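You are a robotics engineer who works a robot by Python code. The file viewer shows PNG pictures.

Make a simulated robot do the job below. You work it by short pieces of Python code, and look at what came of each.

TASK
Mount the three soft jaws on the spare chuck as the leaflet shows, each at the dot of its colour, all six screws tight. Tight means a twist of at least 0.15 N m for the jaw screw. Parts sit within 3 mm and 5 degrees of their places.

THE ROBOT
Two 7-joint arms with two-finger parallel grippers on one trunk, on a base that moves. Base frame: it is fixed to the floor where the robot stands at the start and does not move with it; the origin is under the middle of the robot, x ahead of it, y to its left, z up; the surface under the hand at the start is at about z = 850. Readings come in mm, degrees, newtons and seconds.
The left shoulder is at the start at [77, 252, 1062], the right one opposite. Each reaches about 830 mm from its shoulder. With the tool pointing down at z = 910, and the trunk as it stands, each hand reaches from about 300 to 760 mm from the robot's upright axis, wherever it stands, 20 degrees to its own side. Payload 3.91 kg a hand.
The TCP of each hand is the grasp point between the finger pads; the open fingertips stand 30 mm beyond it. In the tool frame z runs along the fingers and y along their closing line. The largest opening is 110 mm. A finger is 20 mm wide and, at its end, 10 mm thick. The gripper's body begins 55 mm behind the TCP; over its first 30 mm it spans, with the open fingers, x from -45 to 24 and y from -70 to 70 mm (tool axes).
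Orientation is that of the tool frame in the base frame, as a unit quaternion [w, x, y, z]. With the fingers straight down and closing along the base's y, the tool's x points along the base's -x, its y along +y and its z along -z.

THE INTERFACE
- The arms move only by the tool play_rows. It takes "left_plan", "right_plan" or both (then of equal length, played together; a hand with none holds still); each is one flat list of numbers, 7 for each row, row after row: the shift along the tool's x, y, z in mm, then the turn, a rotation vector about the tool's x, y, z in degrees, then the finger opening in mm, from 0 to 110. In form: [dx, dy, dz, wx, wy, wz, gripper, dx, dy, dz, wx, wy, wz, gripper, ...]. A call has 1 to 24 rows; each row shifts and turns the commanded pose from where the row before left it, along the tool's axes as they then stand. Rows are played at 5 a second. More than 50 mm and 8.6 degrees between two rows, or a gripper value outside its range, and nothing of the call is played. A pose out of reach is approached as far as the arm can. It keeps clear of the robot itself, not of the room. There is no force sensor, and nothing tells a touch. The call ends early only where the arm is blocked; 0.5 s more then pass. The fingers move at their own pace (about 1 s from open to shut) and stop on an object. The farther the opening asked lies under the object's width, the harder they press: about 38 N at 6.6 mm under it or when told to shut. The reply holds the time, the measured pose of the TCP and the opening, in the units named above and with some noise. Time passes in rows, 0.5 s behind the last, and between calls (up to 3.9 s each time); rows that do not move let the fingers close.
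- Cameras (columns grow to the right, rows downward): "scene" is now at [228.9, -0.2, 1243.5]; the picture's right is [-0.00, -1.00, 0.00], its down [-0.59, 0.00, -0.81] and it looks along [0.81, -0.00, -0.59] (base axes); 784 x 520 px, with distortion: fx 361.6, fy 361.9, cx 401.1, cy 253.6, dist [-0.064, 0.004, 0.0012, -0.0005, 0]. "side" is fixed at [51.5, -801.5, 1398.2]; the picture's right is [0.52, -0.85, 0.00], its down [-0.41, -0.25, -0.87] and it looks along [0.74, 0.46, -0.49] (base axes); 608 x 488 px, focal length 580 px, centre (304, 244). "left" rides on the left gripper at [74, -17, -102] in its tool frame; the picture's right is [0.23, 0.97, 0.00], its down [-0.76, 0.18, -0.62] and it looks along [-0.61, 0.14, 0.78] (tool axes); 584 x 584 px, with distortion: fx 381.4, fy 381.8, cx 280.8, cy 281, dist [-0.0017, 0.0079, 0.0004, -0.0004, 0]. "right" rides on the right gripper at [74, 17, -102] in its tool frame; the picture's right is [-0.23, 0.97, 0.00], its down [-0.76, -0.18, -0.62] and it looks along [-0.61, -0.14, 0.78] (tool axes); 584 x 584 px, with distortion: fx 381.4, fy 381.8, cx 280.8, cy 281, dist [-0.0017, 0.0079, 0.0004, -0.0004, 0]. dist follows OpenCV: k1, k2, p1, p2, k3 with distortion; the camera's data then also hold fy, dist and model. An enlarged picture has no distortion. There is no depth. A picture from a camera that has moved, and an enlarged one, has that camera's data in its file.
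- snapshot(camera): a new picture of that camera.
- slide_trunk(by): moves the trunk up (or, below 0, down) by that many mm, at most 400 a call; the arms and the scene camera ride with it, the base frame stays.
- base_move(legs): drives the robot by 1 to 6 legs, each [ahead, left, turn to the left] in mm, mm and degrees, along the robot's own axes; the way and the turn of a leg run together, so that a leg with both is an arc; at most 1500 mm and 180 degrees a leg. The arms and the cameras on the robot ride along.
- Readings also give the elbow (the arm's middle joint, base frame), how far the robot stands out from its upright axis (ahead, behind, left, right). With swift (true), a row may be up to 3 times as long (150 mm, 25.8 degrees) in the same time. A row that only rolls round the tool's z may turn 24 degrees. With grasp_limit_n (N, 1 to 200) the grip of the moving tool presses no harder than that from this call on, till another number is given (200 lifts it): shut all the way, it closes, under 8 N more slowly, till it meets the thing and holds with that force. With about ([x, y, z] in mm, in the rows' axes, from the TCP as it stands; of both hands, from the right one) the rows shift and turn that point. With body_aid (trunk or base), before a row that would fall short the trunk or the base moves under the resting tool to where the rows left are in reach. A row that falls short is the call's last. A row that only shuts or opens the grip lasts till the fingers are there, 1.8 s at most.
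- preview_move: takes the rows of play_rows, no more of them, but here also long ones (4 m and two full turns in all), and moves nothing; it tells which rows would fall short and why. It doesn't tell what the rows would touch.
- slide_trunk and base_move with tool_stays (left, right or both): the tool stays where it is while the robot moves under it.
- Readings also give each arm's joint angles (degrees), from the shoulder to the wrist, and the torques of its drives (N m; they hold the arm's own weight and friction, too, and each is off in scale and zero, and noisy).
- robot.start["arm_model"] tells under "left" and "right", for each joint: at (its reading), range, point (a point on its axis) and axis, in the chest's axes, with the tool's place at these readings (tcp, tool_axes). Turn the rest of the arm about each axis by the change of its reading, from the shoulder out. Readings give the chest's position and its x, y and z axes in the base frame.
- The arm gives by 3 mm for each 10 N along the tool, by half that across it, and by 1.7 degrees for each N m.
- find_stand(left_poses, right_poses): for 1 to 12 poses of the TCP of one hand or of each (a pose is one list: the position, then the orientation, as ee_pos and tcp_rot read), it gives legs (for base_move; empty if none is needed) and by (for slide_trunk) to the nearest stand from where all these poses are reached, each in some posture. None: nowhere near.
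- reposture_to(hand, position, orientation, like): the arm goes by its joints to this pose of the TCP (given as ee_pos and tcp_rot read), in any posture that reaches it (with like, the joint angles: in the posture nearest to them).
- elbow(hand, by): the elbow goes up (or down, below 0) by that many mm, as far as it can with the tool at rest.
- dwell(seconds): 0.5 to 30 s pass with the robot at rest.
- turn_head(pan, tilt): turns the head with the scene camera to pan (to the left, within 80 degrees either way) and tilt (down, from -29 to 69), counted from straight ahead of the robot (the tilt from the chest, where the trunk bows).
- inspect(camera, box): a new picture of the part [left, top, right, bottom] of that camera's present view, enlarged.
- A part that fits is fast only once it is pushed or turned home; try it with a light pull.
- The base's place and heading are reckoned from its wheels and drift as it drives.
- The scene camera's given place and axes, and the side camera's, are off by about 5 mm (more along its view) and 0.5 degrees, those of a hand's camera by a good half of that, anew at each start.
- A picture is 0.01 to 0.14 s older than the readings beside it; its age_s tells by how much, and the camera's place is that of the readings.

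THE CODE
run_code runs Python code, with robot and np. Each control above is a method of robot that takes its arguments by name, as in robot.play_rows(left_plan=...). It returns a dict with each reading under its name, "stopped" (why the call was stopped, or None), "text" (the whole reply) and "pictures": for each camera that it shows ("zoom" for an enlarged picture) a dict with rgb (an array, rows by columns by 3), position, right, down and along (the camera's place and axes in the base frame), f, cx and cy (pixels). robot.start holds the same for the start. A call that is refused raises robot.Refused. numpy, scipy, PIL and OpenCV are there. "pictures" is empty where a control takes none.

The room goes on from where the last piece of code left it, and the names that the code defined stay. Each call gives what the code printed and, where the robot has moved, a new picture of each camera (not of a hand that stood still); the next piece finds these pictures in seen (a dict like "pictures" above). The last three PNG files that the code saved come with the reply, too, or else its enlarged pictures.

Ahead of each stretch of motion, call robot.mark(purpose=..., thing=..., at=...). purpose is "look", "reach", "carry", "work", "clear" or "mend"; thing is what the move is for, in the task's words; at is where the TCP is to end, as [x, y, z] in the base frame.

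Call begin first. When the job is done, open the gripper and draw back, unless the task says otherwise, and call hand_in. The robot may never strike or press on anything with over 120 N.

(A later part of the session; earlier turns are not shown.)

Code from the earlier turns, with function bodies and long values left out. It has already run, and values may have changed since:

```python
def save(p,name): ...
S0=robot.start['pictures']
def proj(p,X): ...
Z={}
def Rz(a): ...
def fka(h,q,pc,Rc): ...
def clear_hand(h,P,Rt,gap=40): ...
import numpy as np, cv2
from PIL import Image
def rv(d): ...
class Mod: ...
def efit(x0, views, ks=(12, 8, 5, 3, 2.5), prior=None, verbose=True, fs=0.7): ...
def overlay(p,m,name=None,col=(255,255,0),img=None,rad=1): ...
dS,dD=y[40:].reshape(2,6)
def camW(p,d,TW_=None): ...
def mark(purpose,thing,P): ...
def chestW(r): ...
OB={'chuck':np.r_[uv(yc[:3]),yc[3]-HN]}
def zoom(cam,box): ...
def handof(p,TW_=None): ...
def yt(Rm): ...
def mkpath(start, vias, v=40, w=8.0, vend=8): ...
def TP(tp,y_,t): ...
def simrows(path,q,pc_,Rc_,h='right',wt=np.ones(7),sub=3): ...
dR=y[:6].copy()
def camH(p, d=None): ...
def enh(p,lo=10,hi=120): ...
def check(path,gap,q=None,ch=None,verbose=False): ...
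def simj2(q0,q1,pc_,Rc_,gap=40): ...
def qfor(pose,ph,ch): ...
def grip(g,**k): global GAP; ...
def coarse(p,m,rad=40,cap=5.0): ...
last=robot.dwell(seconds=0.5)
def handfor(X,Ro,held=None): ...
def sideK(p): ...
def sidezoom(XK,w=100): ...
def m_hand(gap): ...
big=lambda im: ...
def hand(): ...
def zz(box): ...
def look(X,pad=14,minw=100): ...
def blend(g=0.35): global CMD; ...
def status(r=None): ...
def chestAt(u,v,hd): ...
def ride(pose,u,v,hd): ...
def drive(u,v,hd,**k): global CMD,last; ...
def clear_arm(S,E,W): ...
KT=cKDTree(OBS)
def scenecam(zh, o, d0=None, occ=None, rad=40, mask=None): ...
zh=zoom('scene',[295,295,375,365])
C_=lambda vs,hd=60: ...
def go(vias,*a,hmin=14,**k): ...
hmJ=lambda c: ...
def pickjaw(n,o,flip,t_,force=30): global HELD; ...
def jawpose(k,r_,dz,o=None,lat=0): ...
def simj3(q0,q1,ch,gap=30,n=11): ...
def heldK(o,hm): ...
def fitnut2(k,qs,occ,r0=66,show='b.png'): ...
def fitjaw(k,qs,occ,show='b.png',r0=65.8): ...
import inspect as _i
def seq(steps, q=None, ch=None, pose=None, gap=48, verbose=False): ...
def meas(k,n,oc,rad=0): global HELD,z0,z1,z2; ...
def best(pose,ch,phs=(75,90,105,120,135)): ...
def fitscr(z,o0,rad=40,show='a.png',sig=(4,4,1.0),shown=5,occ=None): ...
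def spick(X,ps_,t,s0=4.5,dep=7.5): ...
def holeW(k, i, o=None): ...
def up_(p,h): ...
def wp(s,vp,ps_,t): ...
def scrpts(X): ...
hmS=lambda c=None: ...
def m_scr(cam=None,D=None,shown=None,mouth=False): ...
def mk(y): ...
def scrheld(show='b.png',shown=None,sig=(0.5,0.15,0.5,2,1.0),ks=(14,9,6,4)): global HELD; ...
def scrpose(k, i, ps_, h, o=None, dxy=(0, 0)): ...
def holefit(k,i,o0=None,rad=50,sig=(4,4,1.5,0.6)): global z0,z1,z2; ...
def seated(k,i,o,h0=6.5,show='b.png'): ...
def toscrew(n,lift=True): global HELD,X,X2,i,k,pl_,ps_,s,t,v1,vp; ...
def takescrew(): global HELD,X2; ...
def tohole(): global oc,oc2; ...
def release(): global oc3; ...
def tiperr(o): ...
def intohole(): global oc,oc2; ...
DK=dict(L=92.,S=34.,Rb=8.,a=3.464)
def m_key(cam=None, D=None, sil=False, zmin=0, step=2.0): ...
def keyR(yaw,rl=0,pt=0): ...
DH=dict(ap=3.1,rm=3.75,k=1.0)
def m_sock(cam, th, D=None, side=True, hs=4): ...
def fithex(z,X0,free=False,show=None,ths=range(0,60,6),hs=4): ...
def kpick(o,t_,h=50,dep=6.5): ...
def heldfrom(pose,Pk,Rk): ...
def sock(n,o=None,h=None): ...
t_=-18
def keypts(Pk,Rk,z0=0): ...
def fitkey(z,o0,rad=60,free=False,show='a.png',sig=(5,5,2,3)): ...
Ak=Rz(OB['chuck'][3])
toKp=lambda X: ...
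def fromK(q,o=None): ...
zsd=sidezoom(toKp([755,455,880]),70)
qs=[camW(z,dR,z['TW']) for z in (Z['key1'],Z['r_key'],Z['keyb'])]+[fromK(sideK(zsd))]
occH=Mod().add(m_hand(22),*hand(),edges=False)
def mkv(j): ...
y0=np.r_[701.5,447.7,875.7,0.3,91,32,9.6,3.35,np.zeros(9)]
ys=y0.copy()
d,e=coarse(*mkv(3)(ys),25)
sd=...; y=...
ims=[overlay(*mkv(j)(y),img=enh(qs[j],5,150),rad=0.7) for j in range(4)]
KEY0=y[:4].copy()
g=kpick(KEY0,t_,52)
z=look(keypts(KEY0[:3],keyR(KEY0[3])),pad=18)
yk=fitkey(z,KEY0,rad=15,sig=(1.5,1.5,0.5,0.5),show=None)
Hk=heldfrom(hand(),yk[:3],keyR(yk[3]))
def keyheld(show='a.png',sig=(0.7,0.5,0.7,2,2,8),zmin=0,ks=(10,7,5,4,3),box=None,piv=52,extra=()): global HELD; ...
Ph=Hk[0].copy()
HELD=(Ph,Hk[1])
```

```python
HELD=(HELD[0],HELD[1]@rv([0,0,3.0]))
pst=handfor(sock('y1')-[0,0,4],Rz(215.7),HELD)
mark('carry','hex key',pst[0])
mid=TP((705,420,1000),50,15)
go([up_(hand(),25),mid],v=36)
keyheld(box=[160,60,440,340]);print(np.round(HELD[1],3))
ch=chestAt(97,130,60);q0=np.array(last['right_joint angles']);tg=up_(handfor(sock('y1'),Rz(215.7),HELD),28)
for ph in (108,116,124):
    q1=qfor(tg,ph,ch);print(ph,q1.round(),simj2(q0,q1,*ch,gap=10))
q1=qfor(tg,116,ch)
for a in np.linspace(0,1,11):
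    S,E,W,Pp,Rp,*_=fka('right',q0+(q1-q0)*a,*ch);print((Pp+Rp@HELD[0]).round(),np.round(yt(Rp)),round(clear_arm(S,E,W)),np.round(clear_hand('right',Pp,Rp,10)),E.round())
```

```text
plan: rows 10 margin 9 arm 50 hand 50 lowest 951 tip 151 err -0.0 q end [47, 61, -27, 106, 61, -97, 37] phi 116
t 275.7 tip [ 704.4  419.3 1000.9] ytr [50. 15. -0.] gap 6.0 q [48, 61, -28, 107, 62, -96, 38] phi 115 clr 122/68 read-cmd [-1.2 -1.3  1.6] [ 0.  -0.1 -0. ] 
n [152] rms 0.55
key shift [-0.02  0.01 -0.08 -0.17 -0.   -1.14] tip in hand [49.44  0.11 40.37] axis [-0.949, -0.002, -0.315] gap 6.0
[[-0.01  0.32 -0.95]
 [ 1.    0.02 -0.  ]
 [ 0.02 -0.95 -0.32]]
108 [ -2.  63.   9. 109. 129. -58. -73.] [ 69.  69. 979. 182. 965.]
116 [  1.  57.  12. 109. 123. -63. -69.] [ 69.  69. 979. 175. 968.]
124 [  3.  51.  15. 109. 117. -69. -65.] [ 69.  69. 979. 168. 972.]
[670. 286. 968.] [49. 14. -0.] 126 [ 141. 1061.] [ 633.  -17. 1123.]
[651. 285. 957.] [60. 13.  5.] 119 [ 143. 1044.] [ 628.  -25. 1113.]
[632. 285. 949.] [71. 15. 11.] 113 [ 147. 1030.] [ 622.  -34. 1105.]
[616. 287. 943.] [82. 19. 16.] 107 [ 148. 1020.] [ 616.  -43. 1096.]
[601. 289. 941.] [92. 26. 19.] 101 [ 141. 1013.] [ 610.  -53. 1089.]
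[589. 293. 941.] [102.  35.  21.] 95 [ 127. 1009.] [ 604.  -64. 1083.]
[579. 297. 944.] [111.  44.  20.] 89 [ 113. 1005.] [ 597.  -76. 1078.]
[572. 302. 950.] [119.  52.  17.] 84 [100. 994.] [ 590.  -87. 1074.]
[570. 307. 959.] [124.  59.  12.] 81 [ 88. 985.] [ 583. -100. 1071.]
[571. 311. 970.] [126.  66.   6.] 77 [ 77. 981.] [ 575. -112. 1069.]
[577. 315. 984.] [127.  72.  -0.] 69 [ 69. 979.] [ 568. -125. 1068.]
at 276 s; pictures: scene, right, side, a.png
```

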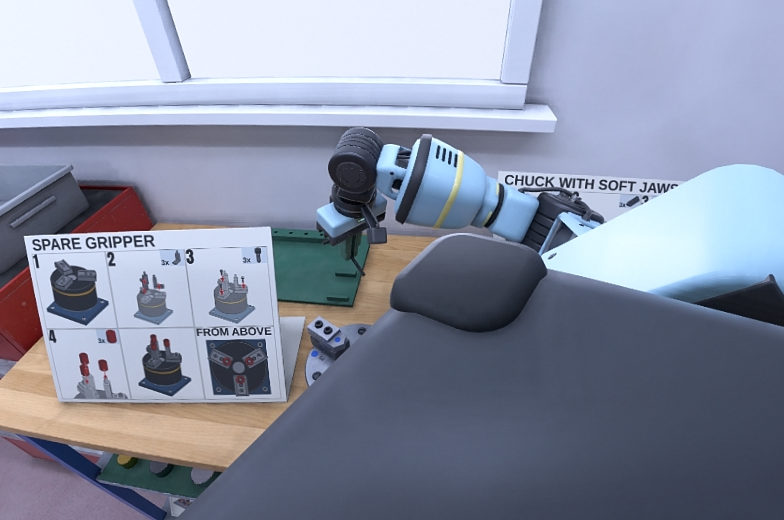

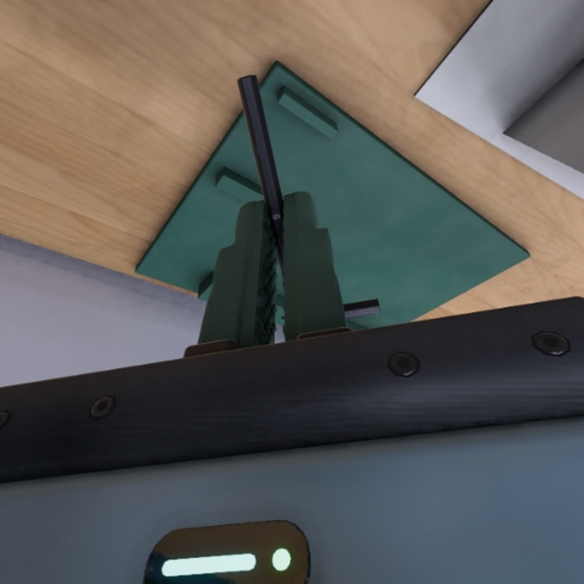

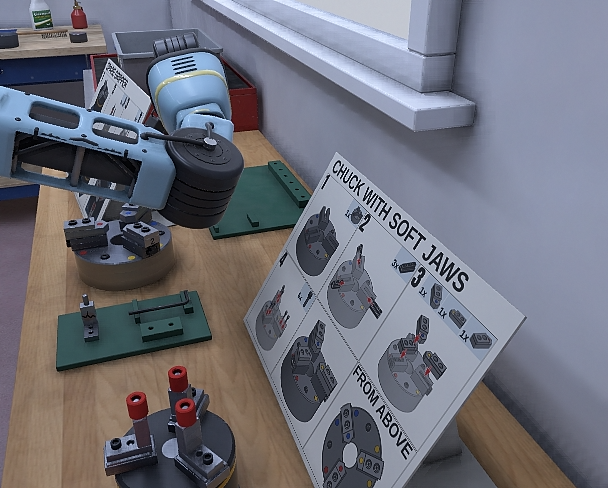

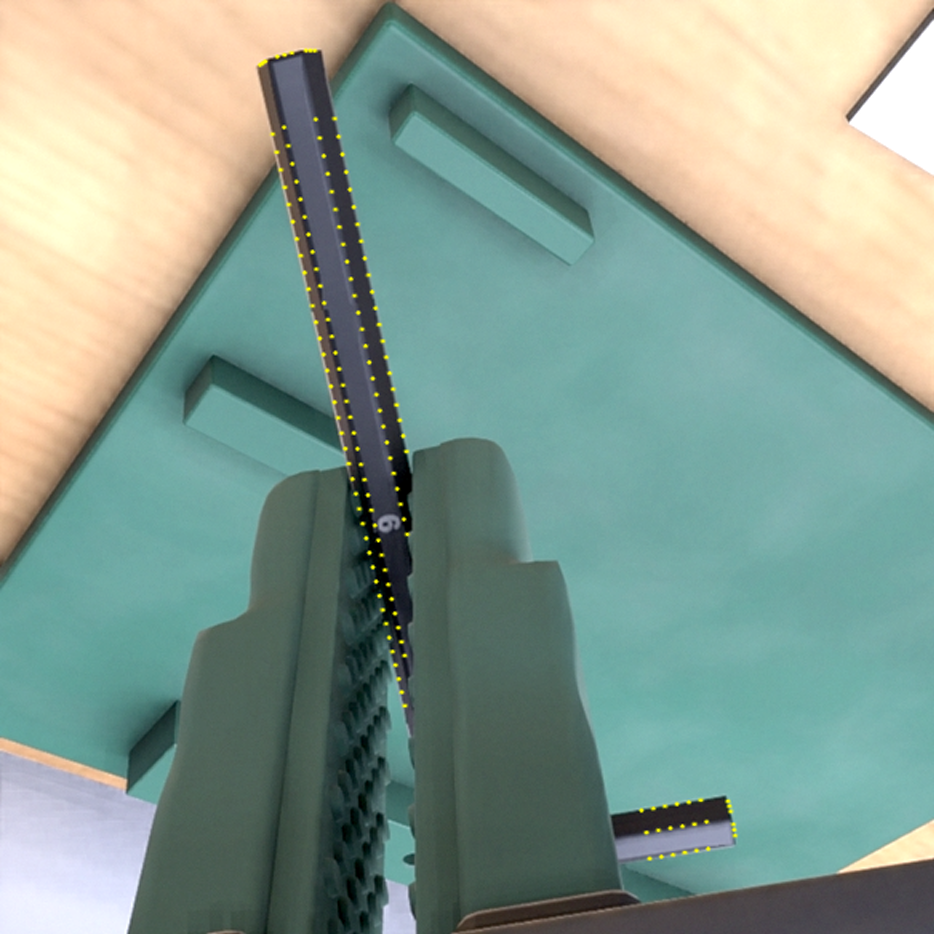

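```python
top=handfor(sock('y1'),Rz(215.7),HELD)
for v1_ in (110,130):
    b=ride(hand(),97,v1_,60);ch=chestAt(97,v1_,60)
    for m1 in (TP((620,350,1035),105,35),TP((620,335,1035),110,30)):
        path=mkpath(b,[m1,up_(top,40),up_(top,8)],40,8,8);sim=simrows(path,q0,*ch);check(path,10,q0,ch)
        print(v1_,'max q2',max(a[0][1] for a in sim).round(),'key tip',[(P+Rm@HELD[0]).round().astype(int).tolist() for P,Rm in path[::2]])
```

```text
plan: rows 16 margin 19 arm 59 hand 59 lowest 959 tip 161 err -0.0 q end [7, 54, 7, 105, 119, -64, -69] phi 119
110 max q2 69.0 key tip [[672, 266, 978], [664, 278, 983], [652, 295, 989], [641, 307, 994], [631, 315, 998], [613, 318, 997], [590, 313, 996], [577, 314, 996], [577, 315, 964]]
plan: rows 17 margin 19 arm 59 hand 59 lowest 959 tip 176 err -0.0 q end [7, 53, 7, 105, 119, -64, -69] phi 120
110 max q2 70.0 key tip [[672, 266, 978], [665, 272, 983], [654, 281, 990], [645, 290, 995], [637, 297, 1000], [623, 303, 1000], [600, 306, 997], [581, 310, 996], [577, 315, 975]]
plan: rows 16 margin 19 arm 59 hand 59 lowest 959 tip 161 err -0.0 q end [1, 55, 11, 107, 121, -64, -71] phi 117
130 max q2 74.0 key tip [[672, 286, 978], [664, 293, 983], [652, 303, 989], [641, 310, 994], [631, 315, 998], [613, 318, 997], [590, 313, 996], [577, 314, 996], [577, 315, 964]]
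plan: rows 17 margin 19 arm 59 hand 59 lowest 959 tip 176 err -0.0 q end [1, 55, 11, 107, 121, -64, -71] phi 117
130 max q2 76.0 key tip [[672, 286, 978], [665, 288, 983], [654, 290, 990], [645, 293, 995], [637, 297, 1000], [623, 303, 1000], [600, 306, 997], [581, 310, 996], [577, 315, 975]]
at 276 s; pictures: none, as the robot has not moved
```

```python
drive(97,120,60)
top=handfor(sock('y1'),Rz(215.7),HELD)
go([TP((620,345,1035),105,35),up_(top,40),up_(top,9)],v=40,vend=6)
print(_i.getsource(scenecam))
zh=zoom('scene',[255,270,405,400]);zr=zz([110,0,410,300]);Image.fromarray(big(enh(zh,5,220))).save('a.png');Image.fromarray(big(enh(zr,5,200))).save('b.png')
```

```text
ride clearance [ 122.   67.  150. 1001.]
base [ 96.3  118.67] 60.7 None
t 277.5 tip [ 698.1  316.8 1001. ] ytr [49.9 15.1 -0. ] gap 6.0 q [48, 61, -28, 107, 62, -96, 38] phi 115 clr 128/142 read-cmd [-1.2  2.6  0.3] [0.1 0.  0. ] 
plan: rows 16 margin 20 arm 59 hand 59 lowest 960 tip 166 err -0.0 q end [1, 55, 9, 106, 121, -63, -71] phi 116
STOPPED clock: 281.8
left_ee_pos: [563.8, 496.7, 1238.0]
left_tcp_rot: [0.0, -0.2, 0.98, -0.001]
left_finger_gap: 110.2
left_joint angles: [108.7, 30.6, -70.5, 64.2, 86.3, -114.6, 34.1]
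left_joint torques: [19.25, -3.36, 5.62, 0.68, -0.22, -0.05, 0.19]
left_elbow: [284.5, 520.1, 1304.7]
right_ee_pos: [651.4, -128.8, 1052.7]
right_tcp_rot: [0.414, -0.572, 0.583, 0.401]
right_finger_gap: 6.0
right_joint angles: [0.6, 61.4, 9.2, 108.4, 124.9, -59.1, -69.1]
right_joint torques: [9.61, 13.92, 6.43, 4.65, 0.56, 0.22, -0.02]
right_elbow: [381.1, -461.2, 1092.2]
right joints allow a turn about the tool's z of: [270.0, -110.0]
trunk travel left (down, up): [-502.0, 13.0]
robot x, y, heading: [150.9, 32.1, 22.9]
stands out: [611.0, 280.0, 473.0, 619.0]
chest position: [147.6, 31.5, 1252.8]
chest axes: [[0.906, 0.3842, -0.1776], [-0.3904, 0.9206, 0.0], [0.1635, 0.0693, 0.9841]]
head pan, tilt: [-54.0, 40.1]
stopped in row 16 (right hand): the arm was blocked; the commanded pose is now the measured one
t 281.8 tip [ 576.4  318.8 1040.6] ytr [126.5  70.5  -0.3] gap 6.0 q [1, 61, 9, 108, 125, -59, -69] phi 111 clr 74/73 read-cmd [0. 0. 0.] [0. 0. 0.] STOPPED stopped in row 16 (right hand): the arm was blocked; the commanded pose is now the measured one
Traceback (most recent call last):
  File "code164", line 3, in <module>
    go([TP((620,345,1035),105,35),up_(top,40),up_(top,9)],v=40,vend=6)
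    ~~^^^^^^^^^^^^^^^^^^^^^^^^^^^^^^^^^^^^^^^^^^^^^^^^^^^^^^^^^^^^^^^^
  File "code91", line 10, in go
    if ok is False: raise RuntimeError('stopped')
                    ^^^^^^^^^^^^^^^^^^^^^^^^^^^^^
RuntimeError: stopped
at 282 s; pictures: scene, right, left, side
```

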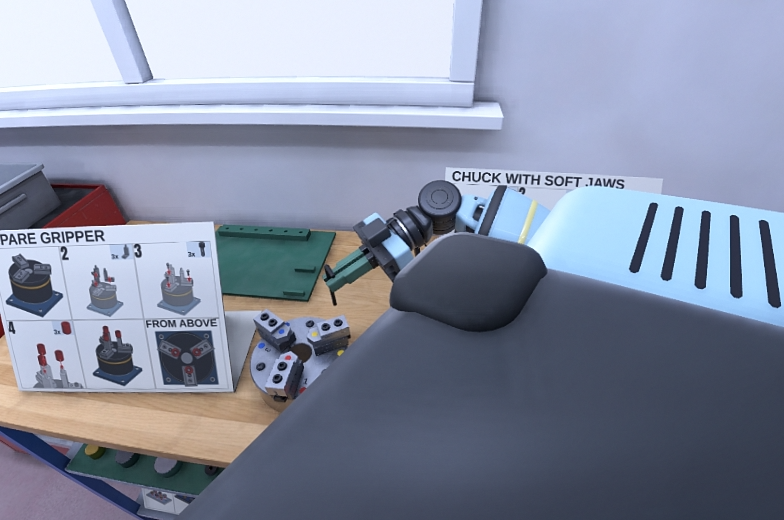

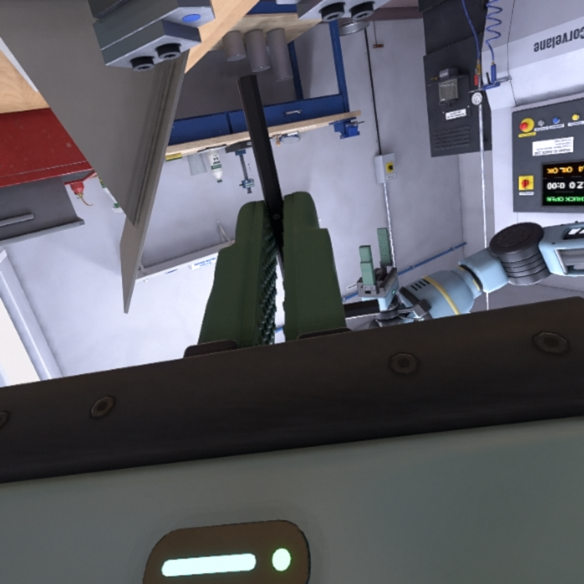

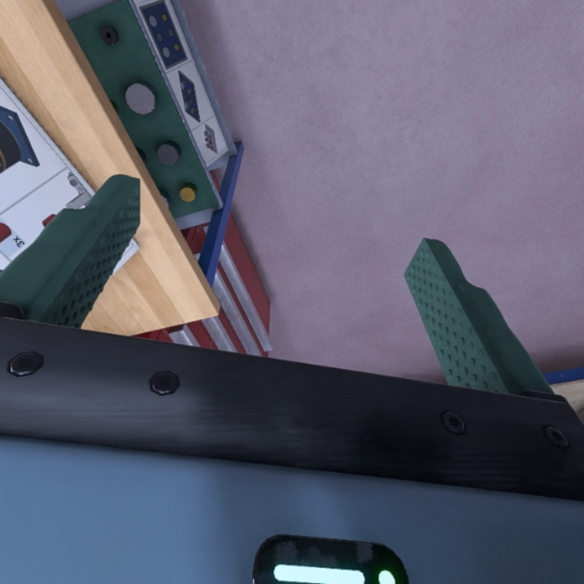

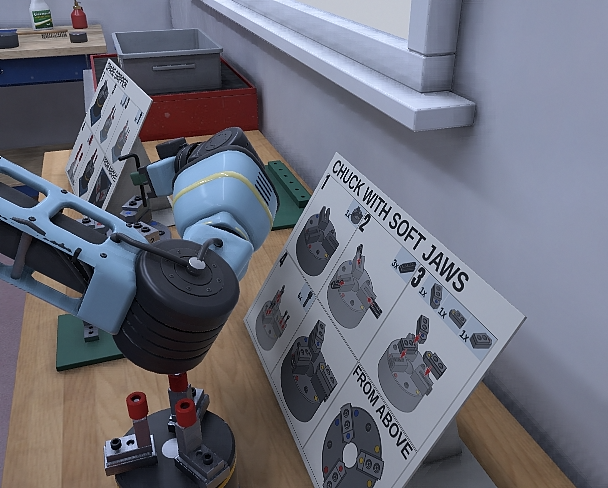

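```python
zs=robot.snapshot(camera='side')['pictures']['side'];a0=S0['side']['rgb'];a1=zs['rgb']
print(a0.shape,a1.shape)
cr=lambda a:cv2.resize(a[280:488,40:270],None,fx=3,fy=3,interpolation=cv2.INTER_CUBIC)
d=np.abs(a0.astype(int)-a1.astype(int)).clip(0,80).astype(np.uint8)*3
Image.fromarray(np.hstack([cr(a0),cr(a1),cr(d)])).save('a.png')
q=fromK(sideK(zs));q0_=fromK(sideK(S0['side']))
def ray(q,u): d=q['along']+q['right']*(u[0]-q['cx'])/q['f']+q['down']*(u[1]-q['cy'])/q['f'];return d
def atz(q,u,z): d=ray(q,u);return q['position']+d*(z-q['position'][2])/d[2]
print(q['position'])
for u in ((138,396),(186,403),(178,370)): print(u,[atz(q,u,z).round().tolist() for z in (960,1000,1040,1080)])
S,E,W,*_=fka('right',last['right_joint angles'],*chestW(last));print('S,E,W',S.round(),E.round(),W.round(),'elbow px',proj(q,E[None]))
zz1=zoom('side',[90,300,250,430]);save(zz1,'b.png')
```

```text
(488, 608, 3) (488, 608, 3)
[ 553.25 -587.06 1401.62]
(138, 396) [[533.0, -92.0, 960.0], [535.0, -137.0, 1000.0], [537.0, -182.0, 1040.0], [539.0, -226.0, 1080.0]]
(186, 403) [[580.0, -119.0, 960.0], [578.0, -161.0, 1000.0], [575.0, -203.0, 1040.0], [573.0, -246.0, 1080.0]]
(178, 370) [[579.0, -64.0, 960.0], [577.0, -111.0, 1000.0], [575.0, -159.0, 1040.0], [572.0, -206.0, 1080.0]]
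S,E,W [ 323.   10. 1249.] [ 582. -131. 1091.] [ 699.  153. 1116.] elbow px [175.96 306.48]
at 282 s; pictures: b.png
```

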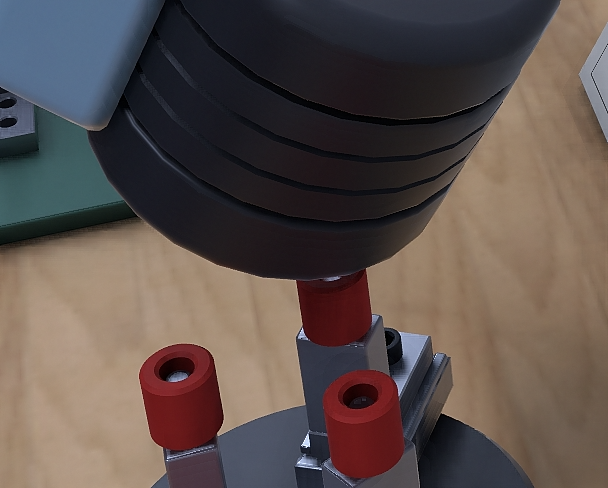

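```python
cr=lambda a:cv2.resize(np.ascontiguousarray(a[350:488,85:255]),None,fx=3,fy=3,interpolation=cv2.INTER_CUBIC)
Image.fromarray(np.hstack([cr(a0),cr(a1),cr(d)])).save('c.png')
g0=cv2.cvtColor(a0[385:488,100:240],cv2.COLOR_RGB2GRAY).astype(np.float32);g1=cv2.cvtColor(a1[385:488,100:240],cv2.COLOR_RGB2GRAY).astype(np.float32);print(cv2.phaseCorrelate(g0,g1))
save(S0['scene'],'d.png');print(KT.data.shape,KT.data.min(0),KT.data.max(0))
```

```text
((0.11128075325210318, -0.006006820661369261), 0.7098720910127271)
(22176, 3) [ 417.61 -300.    850.  ] [ 973. 1000. 1500.]
at 282 s; pictures: c.png, d.png
```

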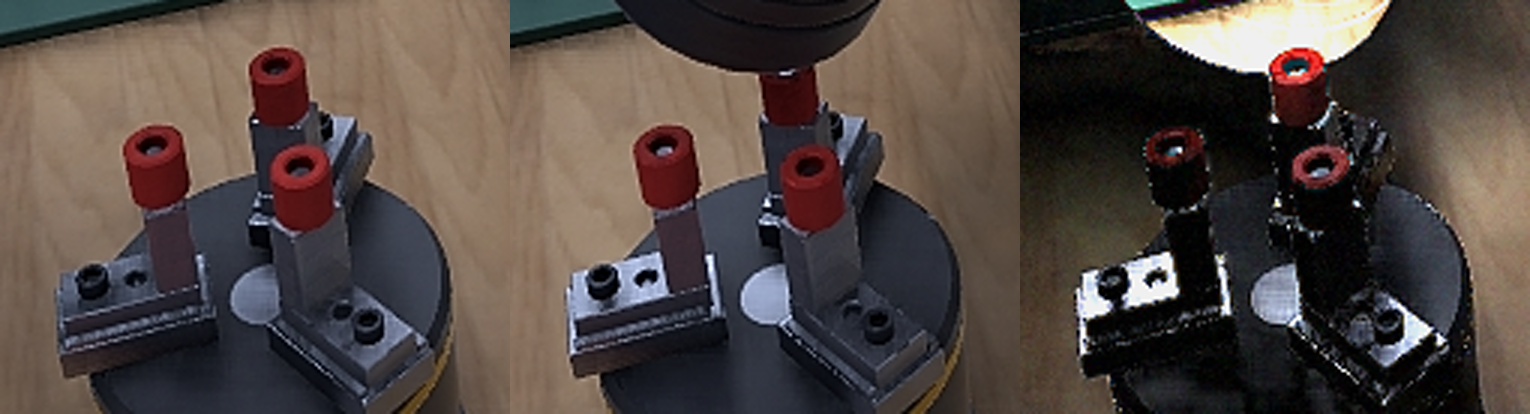

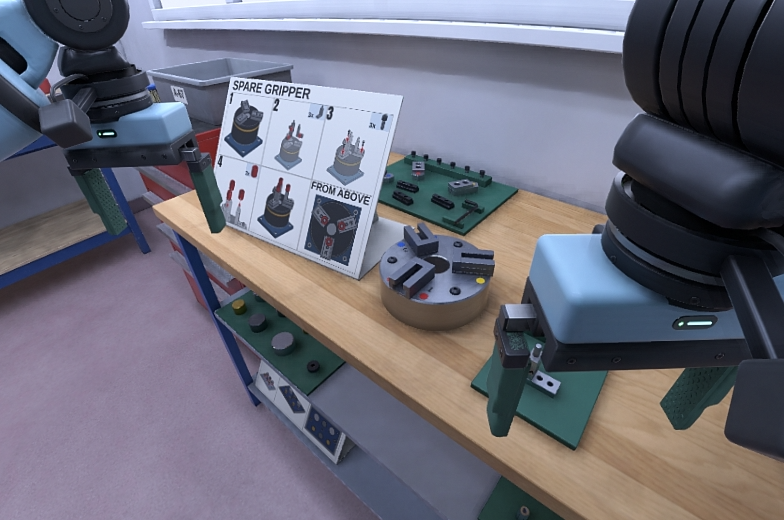

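```python
from scipy.spatial import cKDTree
KT0=KT.data.copy();pts=[]
for z_,r_ in ((1025,45),(1000,50),(975,75),(950,90),(900,90)):
    for rr in np.arange(0,r_+1,10):
        for a in np.linspace(0,2*np.pi,max(1,int(rr*0.6)),endpoint=False): pts.append((563+rr*np.cos(a),-138+rr*np.sin(a),z_))
q=fromK(sideK(zs));print('upright part on second mat',atz(q,(88,336),861).round(),[atz(q,(85,296),z).round() for z in (900,915,930)])
Xp=atz(q,(88,330),861)
for dx in (-15,0,15):
    for dy in (-30,-15,0,15,30): pts.append((Xp[0]+dx,Xp[1]+dy,925))
for u_ in np.arange(425,641,12):
    for v_ in np.arange(115,271,12): pts.append((u_,v_,885))
KT=cKDTree(np.vstack([KT0,pts]))
ch=chestW(last);tg=handfor(sock('y1')-[0,0,5],Rz(215.7),HELD)
for ph in (80,85,90,95,100,105,111):
    o_=[]
    for p in (hand(),tg):
        q_=qfor(p,ph,ch);S,E,W,*_=fka('right',q_,*ch);o_.append('%s E %s clr %d'%(q_.round().astype(int).tolist(),E.round().astype(int).tolist(),clear_arm(S,E,W)))
    print(ph,' | '.join(o_))
keyheld(box=[160,60,440,340])
```

```text
upright part on second mat [468. 172. 861.] [array([471., 222., 900.]), array([473., 198., 915.]), array([476., 174., 930.])]
80 [3, 86, -14, 108, 160, -43, -96] E [625, -130, 1215] clr 73 | [15, 82, -29, 105, 160, -43, -102] E [624, -123, 1189] clr 52
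85 [-3, 82, -5, 108, 153, -45, -91] E [620, -135, 1195] clr 73 | [6, 78, -18, 105, 154, -45, -97] E [617, -128, 1171] clr 52
90 [-4, 78, 0, 108, 147, -47, -86] E [614, -138, 1176] clr 73 | [2, 75, -11, 105, 147, -47, -92] E [610, -132, 1152] clr 52
95 [-3, 74, 2, 108, 141, -49, -81] E [607, -140, 1156] clr 67 | [0, 71, -6, 105, 141, -49, -87] E [602, -134, 1134] clr 45
100 [-3, 70, 5, 108, 136, -52, -77] E [600, -140, 1136] clr 47 | [0, 67, -2, 105, 136, -52, -83] E [593, -135, 1115] clr 27
105 [-2, 66, 7, 108, 131, -55, -73] E [592, -138, 1116] clr 28 | [0, 63, 2, 105, 131, -55, -80] E [584, -133, 1097] clr 8
111 [0, 62, 9, 108, 126, -59, -70] E [582, -133, 1094] clr 5 | [0, 59, 5, 105, 126, -59, -76] E [572, -130, 1076] clr -12
Traceback (most recent call last):
  File "code167", line 19, in <module>
    keyheld(box=[160,60,440,340])
    ~~~~~~~^^^^^^^^^^^^^^^^^^^^^^
  File "code161", line 15, in keyheld
    y,sd=efit(np.zeros(6),[v],ks=ks,prior=lambda y:3*y/np.array(sig));HELD=ps(y);print('key shift',y,'tip in hand',HELD[0],'axis',HELD[1][:,2].round(3).tolist(),'gap',z['gap'])
         ~~~~^^^^^^^^^^^^^^^^^^^^^^^^^^^^^^^^^^^^^^^^^^^^^^^^^^^^^^^^
IndexError: index 235 is out of bounds for axis 0 with size 235
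at 282 s; pictures: 882_zoom.png
```

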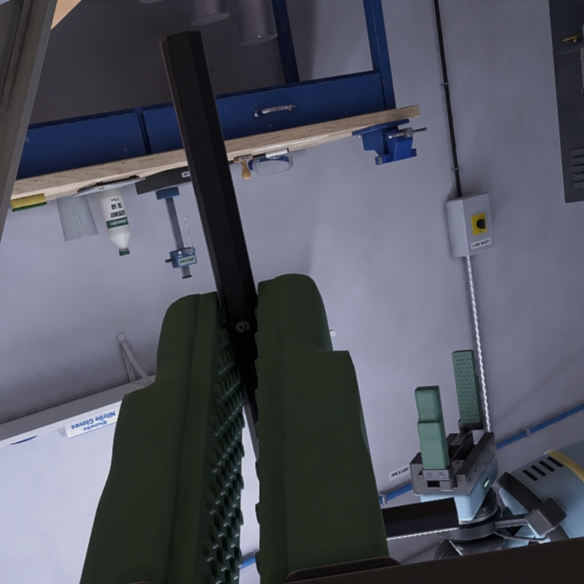

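```python
def keyheld(show='a.png',sig=(0.7,0.5,0.7,2,2,8),zmin=0,ks=(10,7,5,4,3),box=None,piv=52,sil=False):
    global HELD
    P,Rm=hand();Ph,Rh=HELD
    if box is None: z=look(np.array([[0,4,zmin],[0,-4,zmin],[4,0,zmin],[-4,0,zmin],[0,0,75]])@(Rm@Rh).T+P+Rm@Ph,pad=10)
    else: z=zz(box)
    q=camH(z);occ=m_hand(z['gap']+1.0);c0=Ph+piv*Rh[:,2];mk_=m_key((q['position']-Ph)@Rh,zmin=zmin,sil=sil)
    def ps(y): Rp=Rh@rv(y[3:6]);return c0+y[:3]-piv*Rp[:,2],Rp
    def v(y): return q,Mod().add(mk_,*ps(y)).add(occ,edges=False)
    y,sd=efit(np.zeros(6),[v],ks=ks,prior=lambda y:3*y/np.array(sig));HELD=ps(y);print('key shift',y,'tip in hand',HELD[0],'axis',HELD[1][:,2].round(3).tolist(),'gap',z['gap'])
    if show: Image.fromarray(big(overlay(*v(y),img=enh(q,5,150),rad=0.7))).save(show)
    return y
H_side=HELD;keyheld(box=[160,60,440,340],sil=True,sig=(0.3,0.3,0.3,1,1,2),show=None);HELD=H_side
top=handfor(sock('y1'),Rz(215.7),HELD)
mark('mend','hex key',up_(top,9)[0])
last=robot.elbow(hand='right',by=58);blend(0.5);status()
go([up_(top,9)],v=12,vend=5,dry='v');None
```

```text
n [74] rms 0.42
key shift [ 0.05 -0.09  0.01  0.13 -0.07 -0.41] tip in hand [49.53  0.08 40.28] axis [-0.95, -0.004, -0.313] gap 6.0
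t 282.9 tip [ 576.6  318.9 1040.6] ytr [126.5  70.5  -0.3] gap 6.0 q [-2, 74, 2, 108, 140, -49, -80] phi 95 clr 64/73 read-cmd [0.2 0.1 0. ] [-0. -0. -0.] 
[ 576.  319. 1035.] [ -3  73   2 108 140 -50 -81] phi 96 [ 24.  60.  70. 983. 162.  -0.]
[ 575.  319. 1027.] [ -2  72   0 107 140 -50 -82] phi 96 [ 24.  53.  66. 974. 154.  -0.]
[ 574.  319. 1020.] [ -1  71  -1 106 139 -50 -83] phi 97 [ 25.  47.  62. 966. 148.  -0.]
[ 573.  319. 1015.] [ -1  70  -1 106 139 -51 -84] phi 97 [ 25.  43.  60. 960. 143.  -0.]
plan: rows 4 margin 24 arm 43 hand 59 lowest 960 tip 143 err -0.0 q end [-1, 70, -1, 106, 139, -51, -84] phi 97
at 283 s; pictures: scene, side, 883_zoom.png
```

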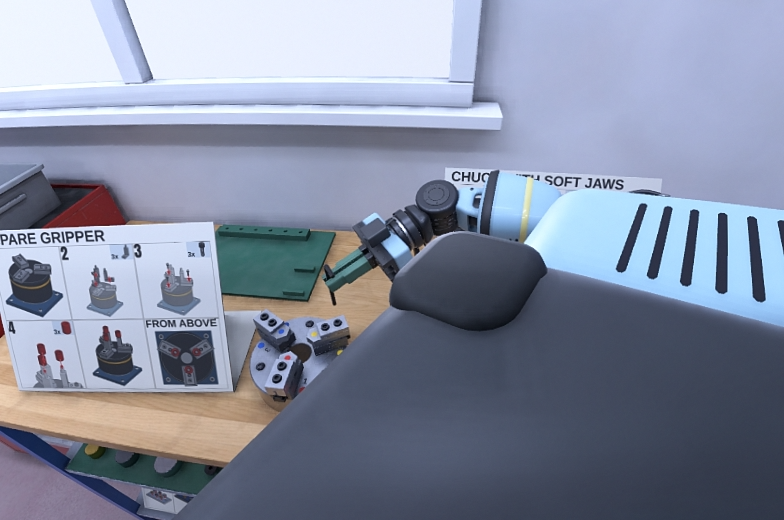

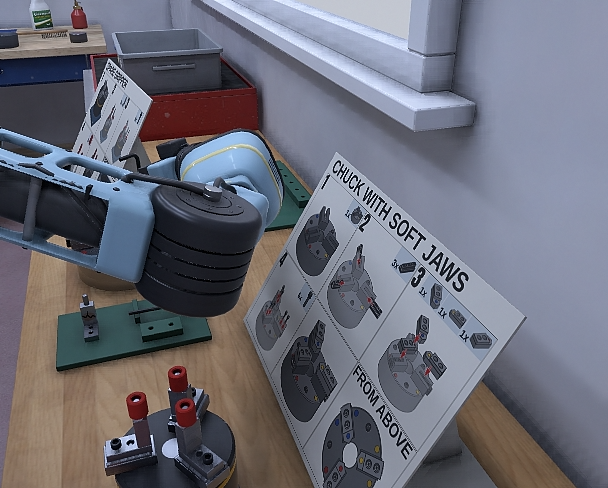

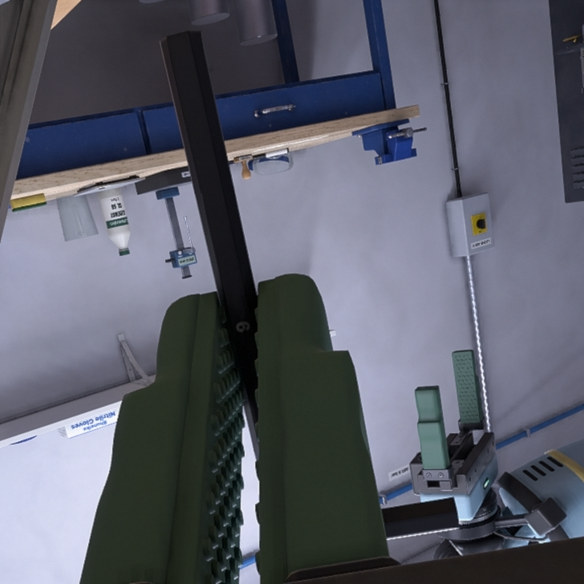

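```python
mark('carry','hex key',up_(top,-4)[0])
go([up_(top,9)],v=12,vend=5)
zh=zoom('scene',[240,270,390,400]);zh2=zoom('scene',[300,265,385,345]);zr=zz([110,0,410,300]);Image.fromarray(np.hstack([cv2.resize(enh(z_,5,220),(700,640)) for z_ in (zh,zh2)])).save('a.png');Image.fromarray(big(enh(zr,5,200))).save('b.png')
```

```text
plan: rows 4 margin 24 arm 43 hand 59 lowest 960 tip 143 err -0.0 q end [-1, 70, -1, 106, 139, -51, -84] phi 97
t 284.0 tip [ 573.5  319.1 1014.9] ytr [126.9  71.6  -0.1] gap 6.0 q [0, 69, -2, 106, 138, -51, -83] phi 98 clr 39/59 read-cmd [-0.2  1.6  1.6] [ 0.3 -0.2  0.1] 
at 284 s; pictures: scene, right, side, a.png, b.png
```

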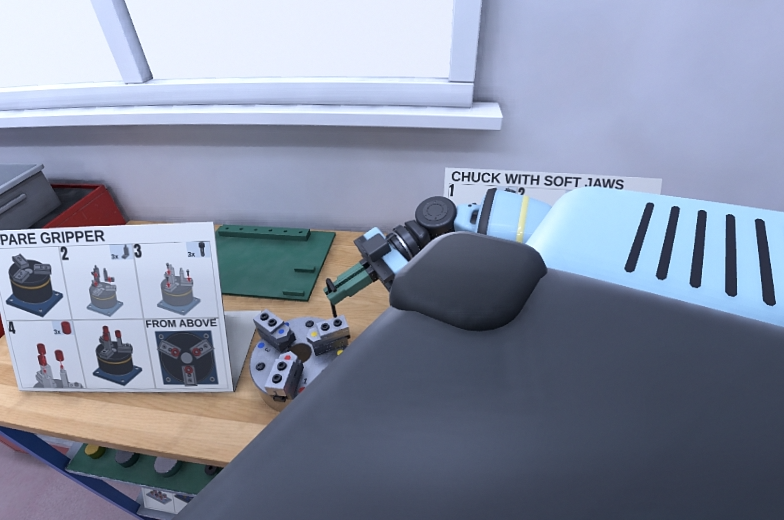

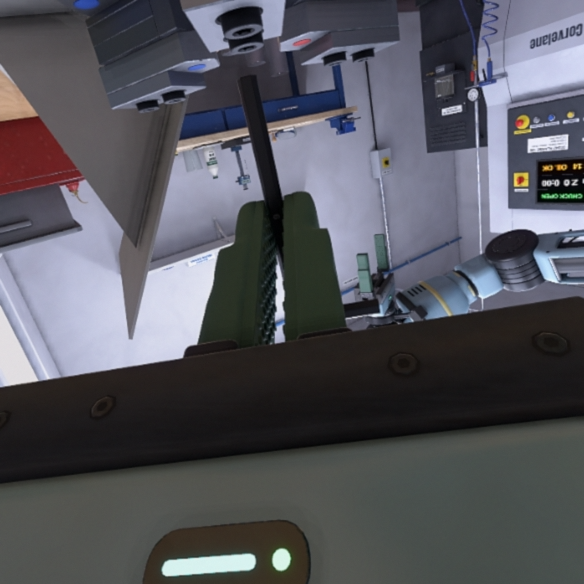

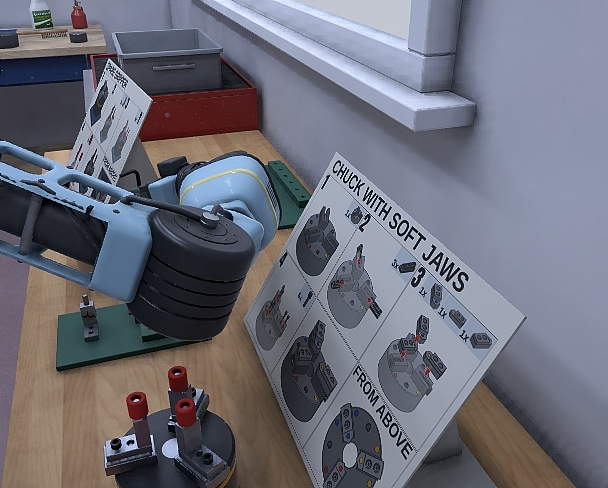

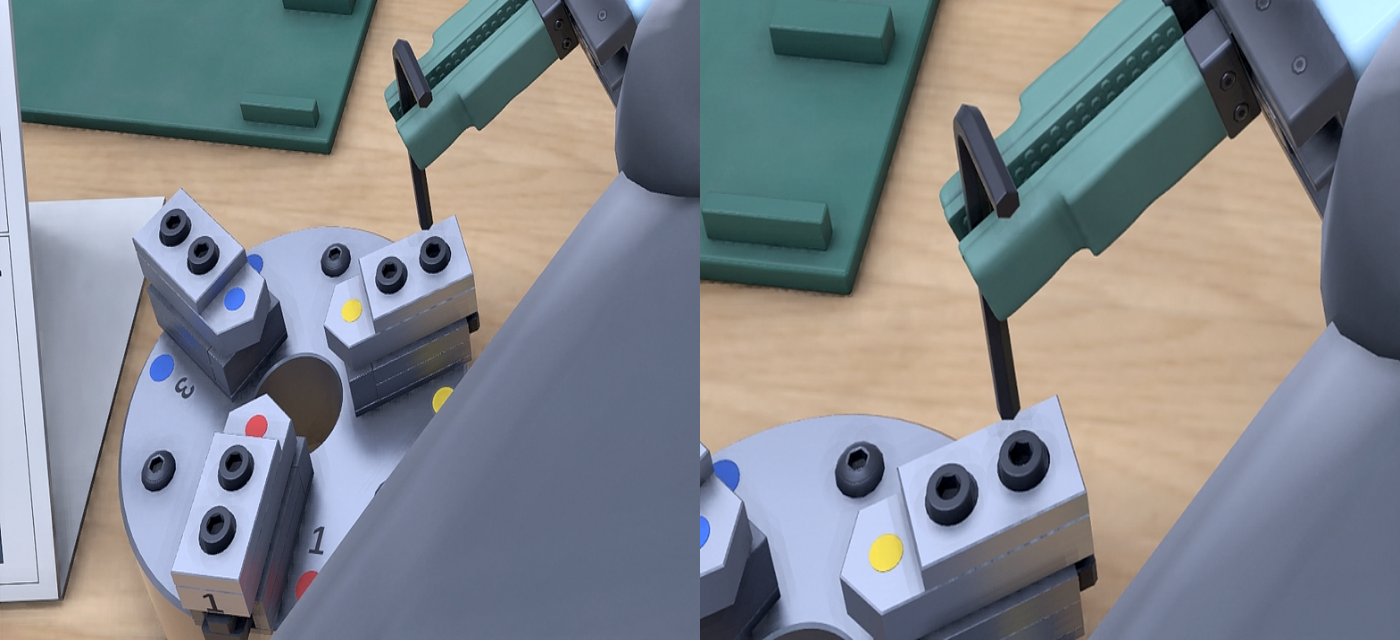

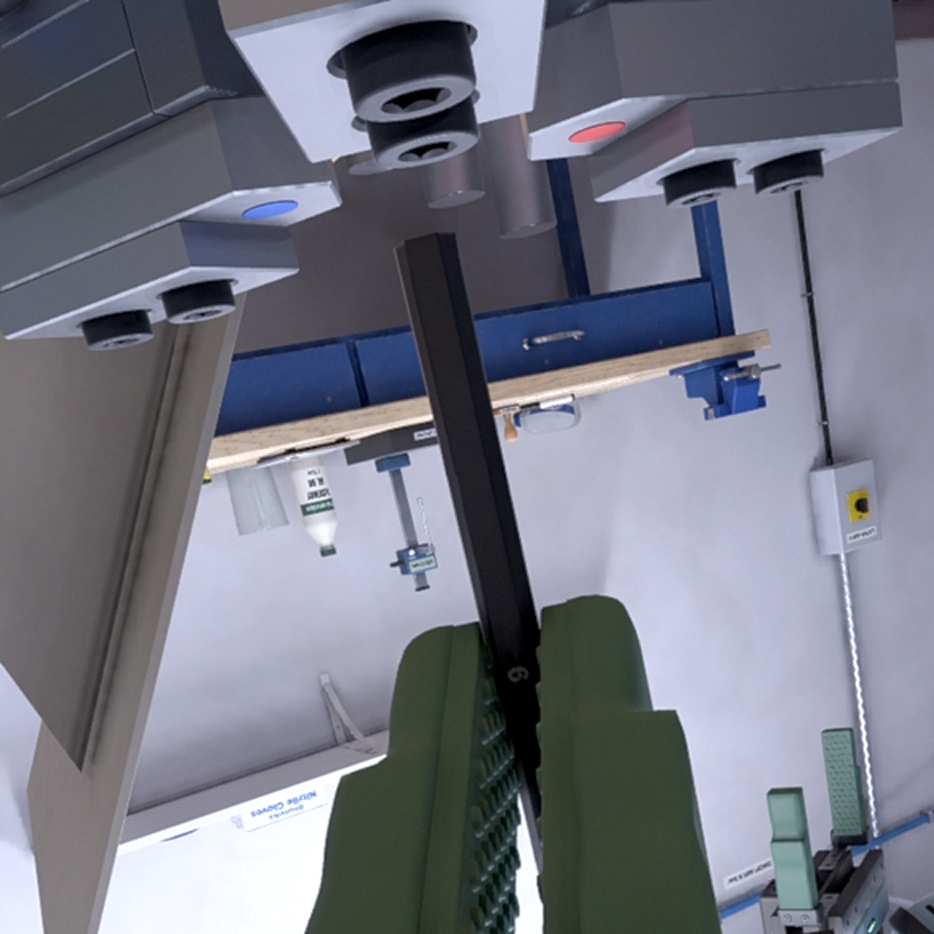

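```python
def m_head(c,hs=4,mouth=True):
    m=Mod();a=np.degrees(np.arctan2(c[1],c[0]));m.circ((0,0,-0.18),6.32,18,'top',a+95,a+265+170/18)
    if mouth: m.circ((0,0,0),DH['rm'],10,'mouth',a-70,a+70+14)
    if hs>1.5:
        for g in (1,-1): b=np.radians(a)+g*np.arccos(6.5/np.hypot(*c[:2]));e=6.5*np.array([np.cos(b),np.sin(b)]);m.seg((*e,-1),(*e,-hs),5)
    return m
def headzoom(X,w=85,up=0.3):
    q=camW(robot.snapshot(camera='scene')['pictures']['scene'],dS);u=proj(q,np.array(X)[None]).reshape(-1);h=w*520/784
    return zoom('scene',[u[0]-w/2,u[1]-h*(0.5+up),u[0]+w/2,u[1]+h*(0.5-up)])
def crop(im,q,X,w=190,out=570):
    u=proj(q,np.array(X)[None]).reshape(-1).astype(int);im=np.pad(im,((w,w),(w,w),(0,0)))[u[1]:u[1]+2*w,u[0]:u[0]+2*w];return cv2.resize(im,(out,out),interpolation=cv2.INTER_CUBIC)
def tri(n,X0,zin=0,rad=40,show='a.png',hs=4,key=None,wide=100,rots=(0.3,0.3,0.3)):
    P,Rm=hand();Pk,Rk=key or (P+Rm@HELD[0],Rm@HELD[1]);X0=np.array(X0,float)
    zr=look(np.array([X0+[0,0,-6],X0+[7,7,0],X0-[7,7,0],Pk+Rk[:,2]*22]),pad=12);zh=headzoom(X0,wide)
    q1=camW(zr,dR,zr['TW']);q2=camW(zh,dS);occ=Mod().add(m_hand(last['right_finger_gap']),P,Rm,edges=False);qs=[q1,q2]
    mk_=[m_key((q['position']-Pk)@Rk,zmin=zin,sil=True,step=1.2) for q in qs];mh=[m_head(q['position']-X0,hs) for q in qs]
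    def parts(j,y):
        q=dict(qs[j]);q['position']=q['position']+(y[6:9] if j else 0);return q,(mh[j],X0+y[:3]),(mk_[j],Pk+y[3:6],rv(y[9:12])@Rk)
    def mkv(j,which=(0,1)):
        def v(y):
            q,h_,k_=parts(j,y);return q,Mod().add(*h_,edges=0 in which).add(*k_,edges=1 in which).add(occ,edges=False)
        return v
    y0=np.zeros(12)
    if rad:
        if key: y0[3:6]=coarse(*mkv(0,(1,))(y0),rad)[0]
        y0[:3]=coarse(*mkv(0,(0,))(y0),rad)[0];dk=coarse(*mkv(1,(1,))(y0),rad)[0];y0[6:9]=-dk;d2,e2=coarse(*mkv(1,(0,))(y0),rad//2)
        e1=X0-q1['position'];e1/=np.linalg.norm(e1);M=np.eye(3)-np.outer(e2,e2);y0[:3]+=e1*((M@e1)@d2)/((M@e1)@(M@e1))
    y,sd=efit(y0,[mkv(0),mkv(1)],ks=(9,6,4,3),prior=lambda y:2*y/np.r_[4,4,3,([2,2,2] if key else [0.2,0.2,0.2]),5,5,5,rots])
    X=X0+y[:3];Pk2=Pk+y[3:6];Rk2=rv(y[9:12])@Rk;print('screw shift',y[:3],'key shift',y[3:6],'cam',y[6:9],'| tip - socket',Pk2-X,'lean',np.degrees(Rk2[:2,2]),'short arm %.1f'%np.degrees(np.arctan2(Rk2[1,0],Rk2[0,0])))
    if show: Image.fromarray(np.hstack([crop(overlay(*mkv(j)(y),img=enh(qs[j],3,170),rad=0.7),mkv(j)(y)[0],X+[0,0,8],(260,130)[j]) for j in (0,1)])).save(show)
    tri.last=(X,Pk2,Rk2);return X-y[3:6]
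Xs=tri('y1',sock('y1'),rad=60)
```

```text
n [85, 169] rms 0.59
screw shift [-1.3  -2.4  -3.41] key shift [ 0.06 -0.   -0.06] cam [ 0.43 -4.16 -0.38] | tip - socket [ 1.36  2.4  12.35] lean [-0.11 -0.09] short arm -144.3
at 284 s; pictures: a.png
```

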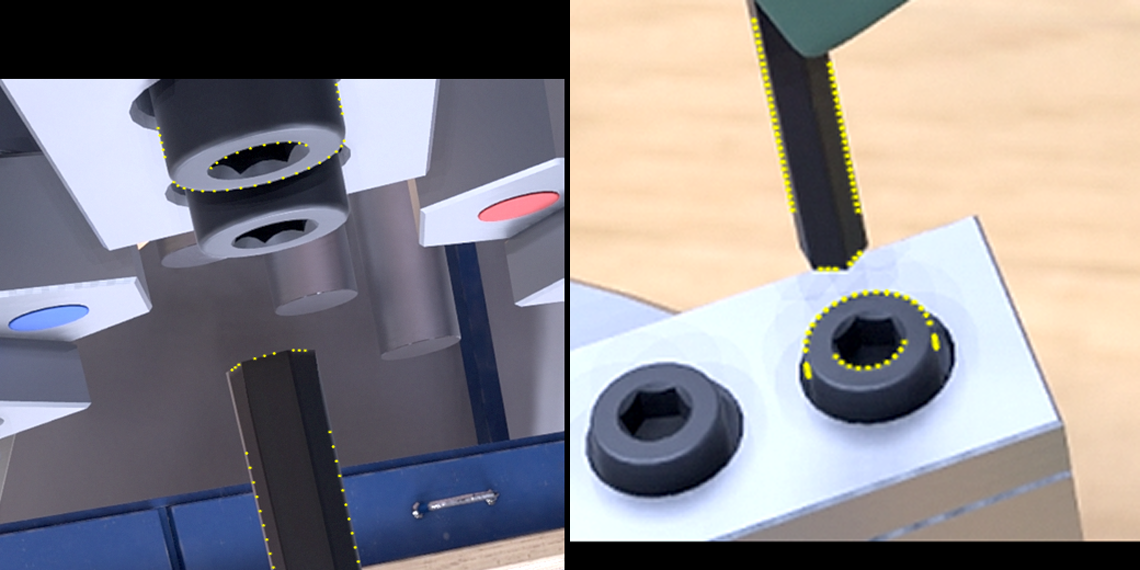

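```python
kp=lambda X,a,dz: handfor(np.array(X)+[0,0,dz],Rz(a))
go([kp(Xs,215.7,5),kp(Xs,215.7,1.5)],v=6,vend=3,pre=False)
Xs=tri('y1',Xs,rad=12)
```

```text
t 285.0 tip [ 572.1  316.7 1004. ] ytr [126.9  71.6  -0.1] gap 6.0 q [-1, 68, -2, 105, 138, -51, -84] phi 98 clr 33/55 read-cmd [1.3 2.  1. ] [ 0.4 -0.1 -0. ] 
n [87, 142] rms 0.73
screw shift [-0.57 -0.36  0.2 ] key shift [ 0.01 -0.01 -0.04] cam [ 9.3  -0.13 -6.17] | tip - socket [0.58 0.35 1.26] lean [ 0.27 -0.23] short arm -144.0
at 285 s; pictures: scene, right, side, a.png
```

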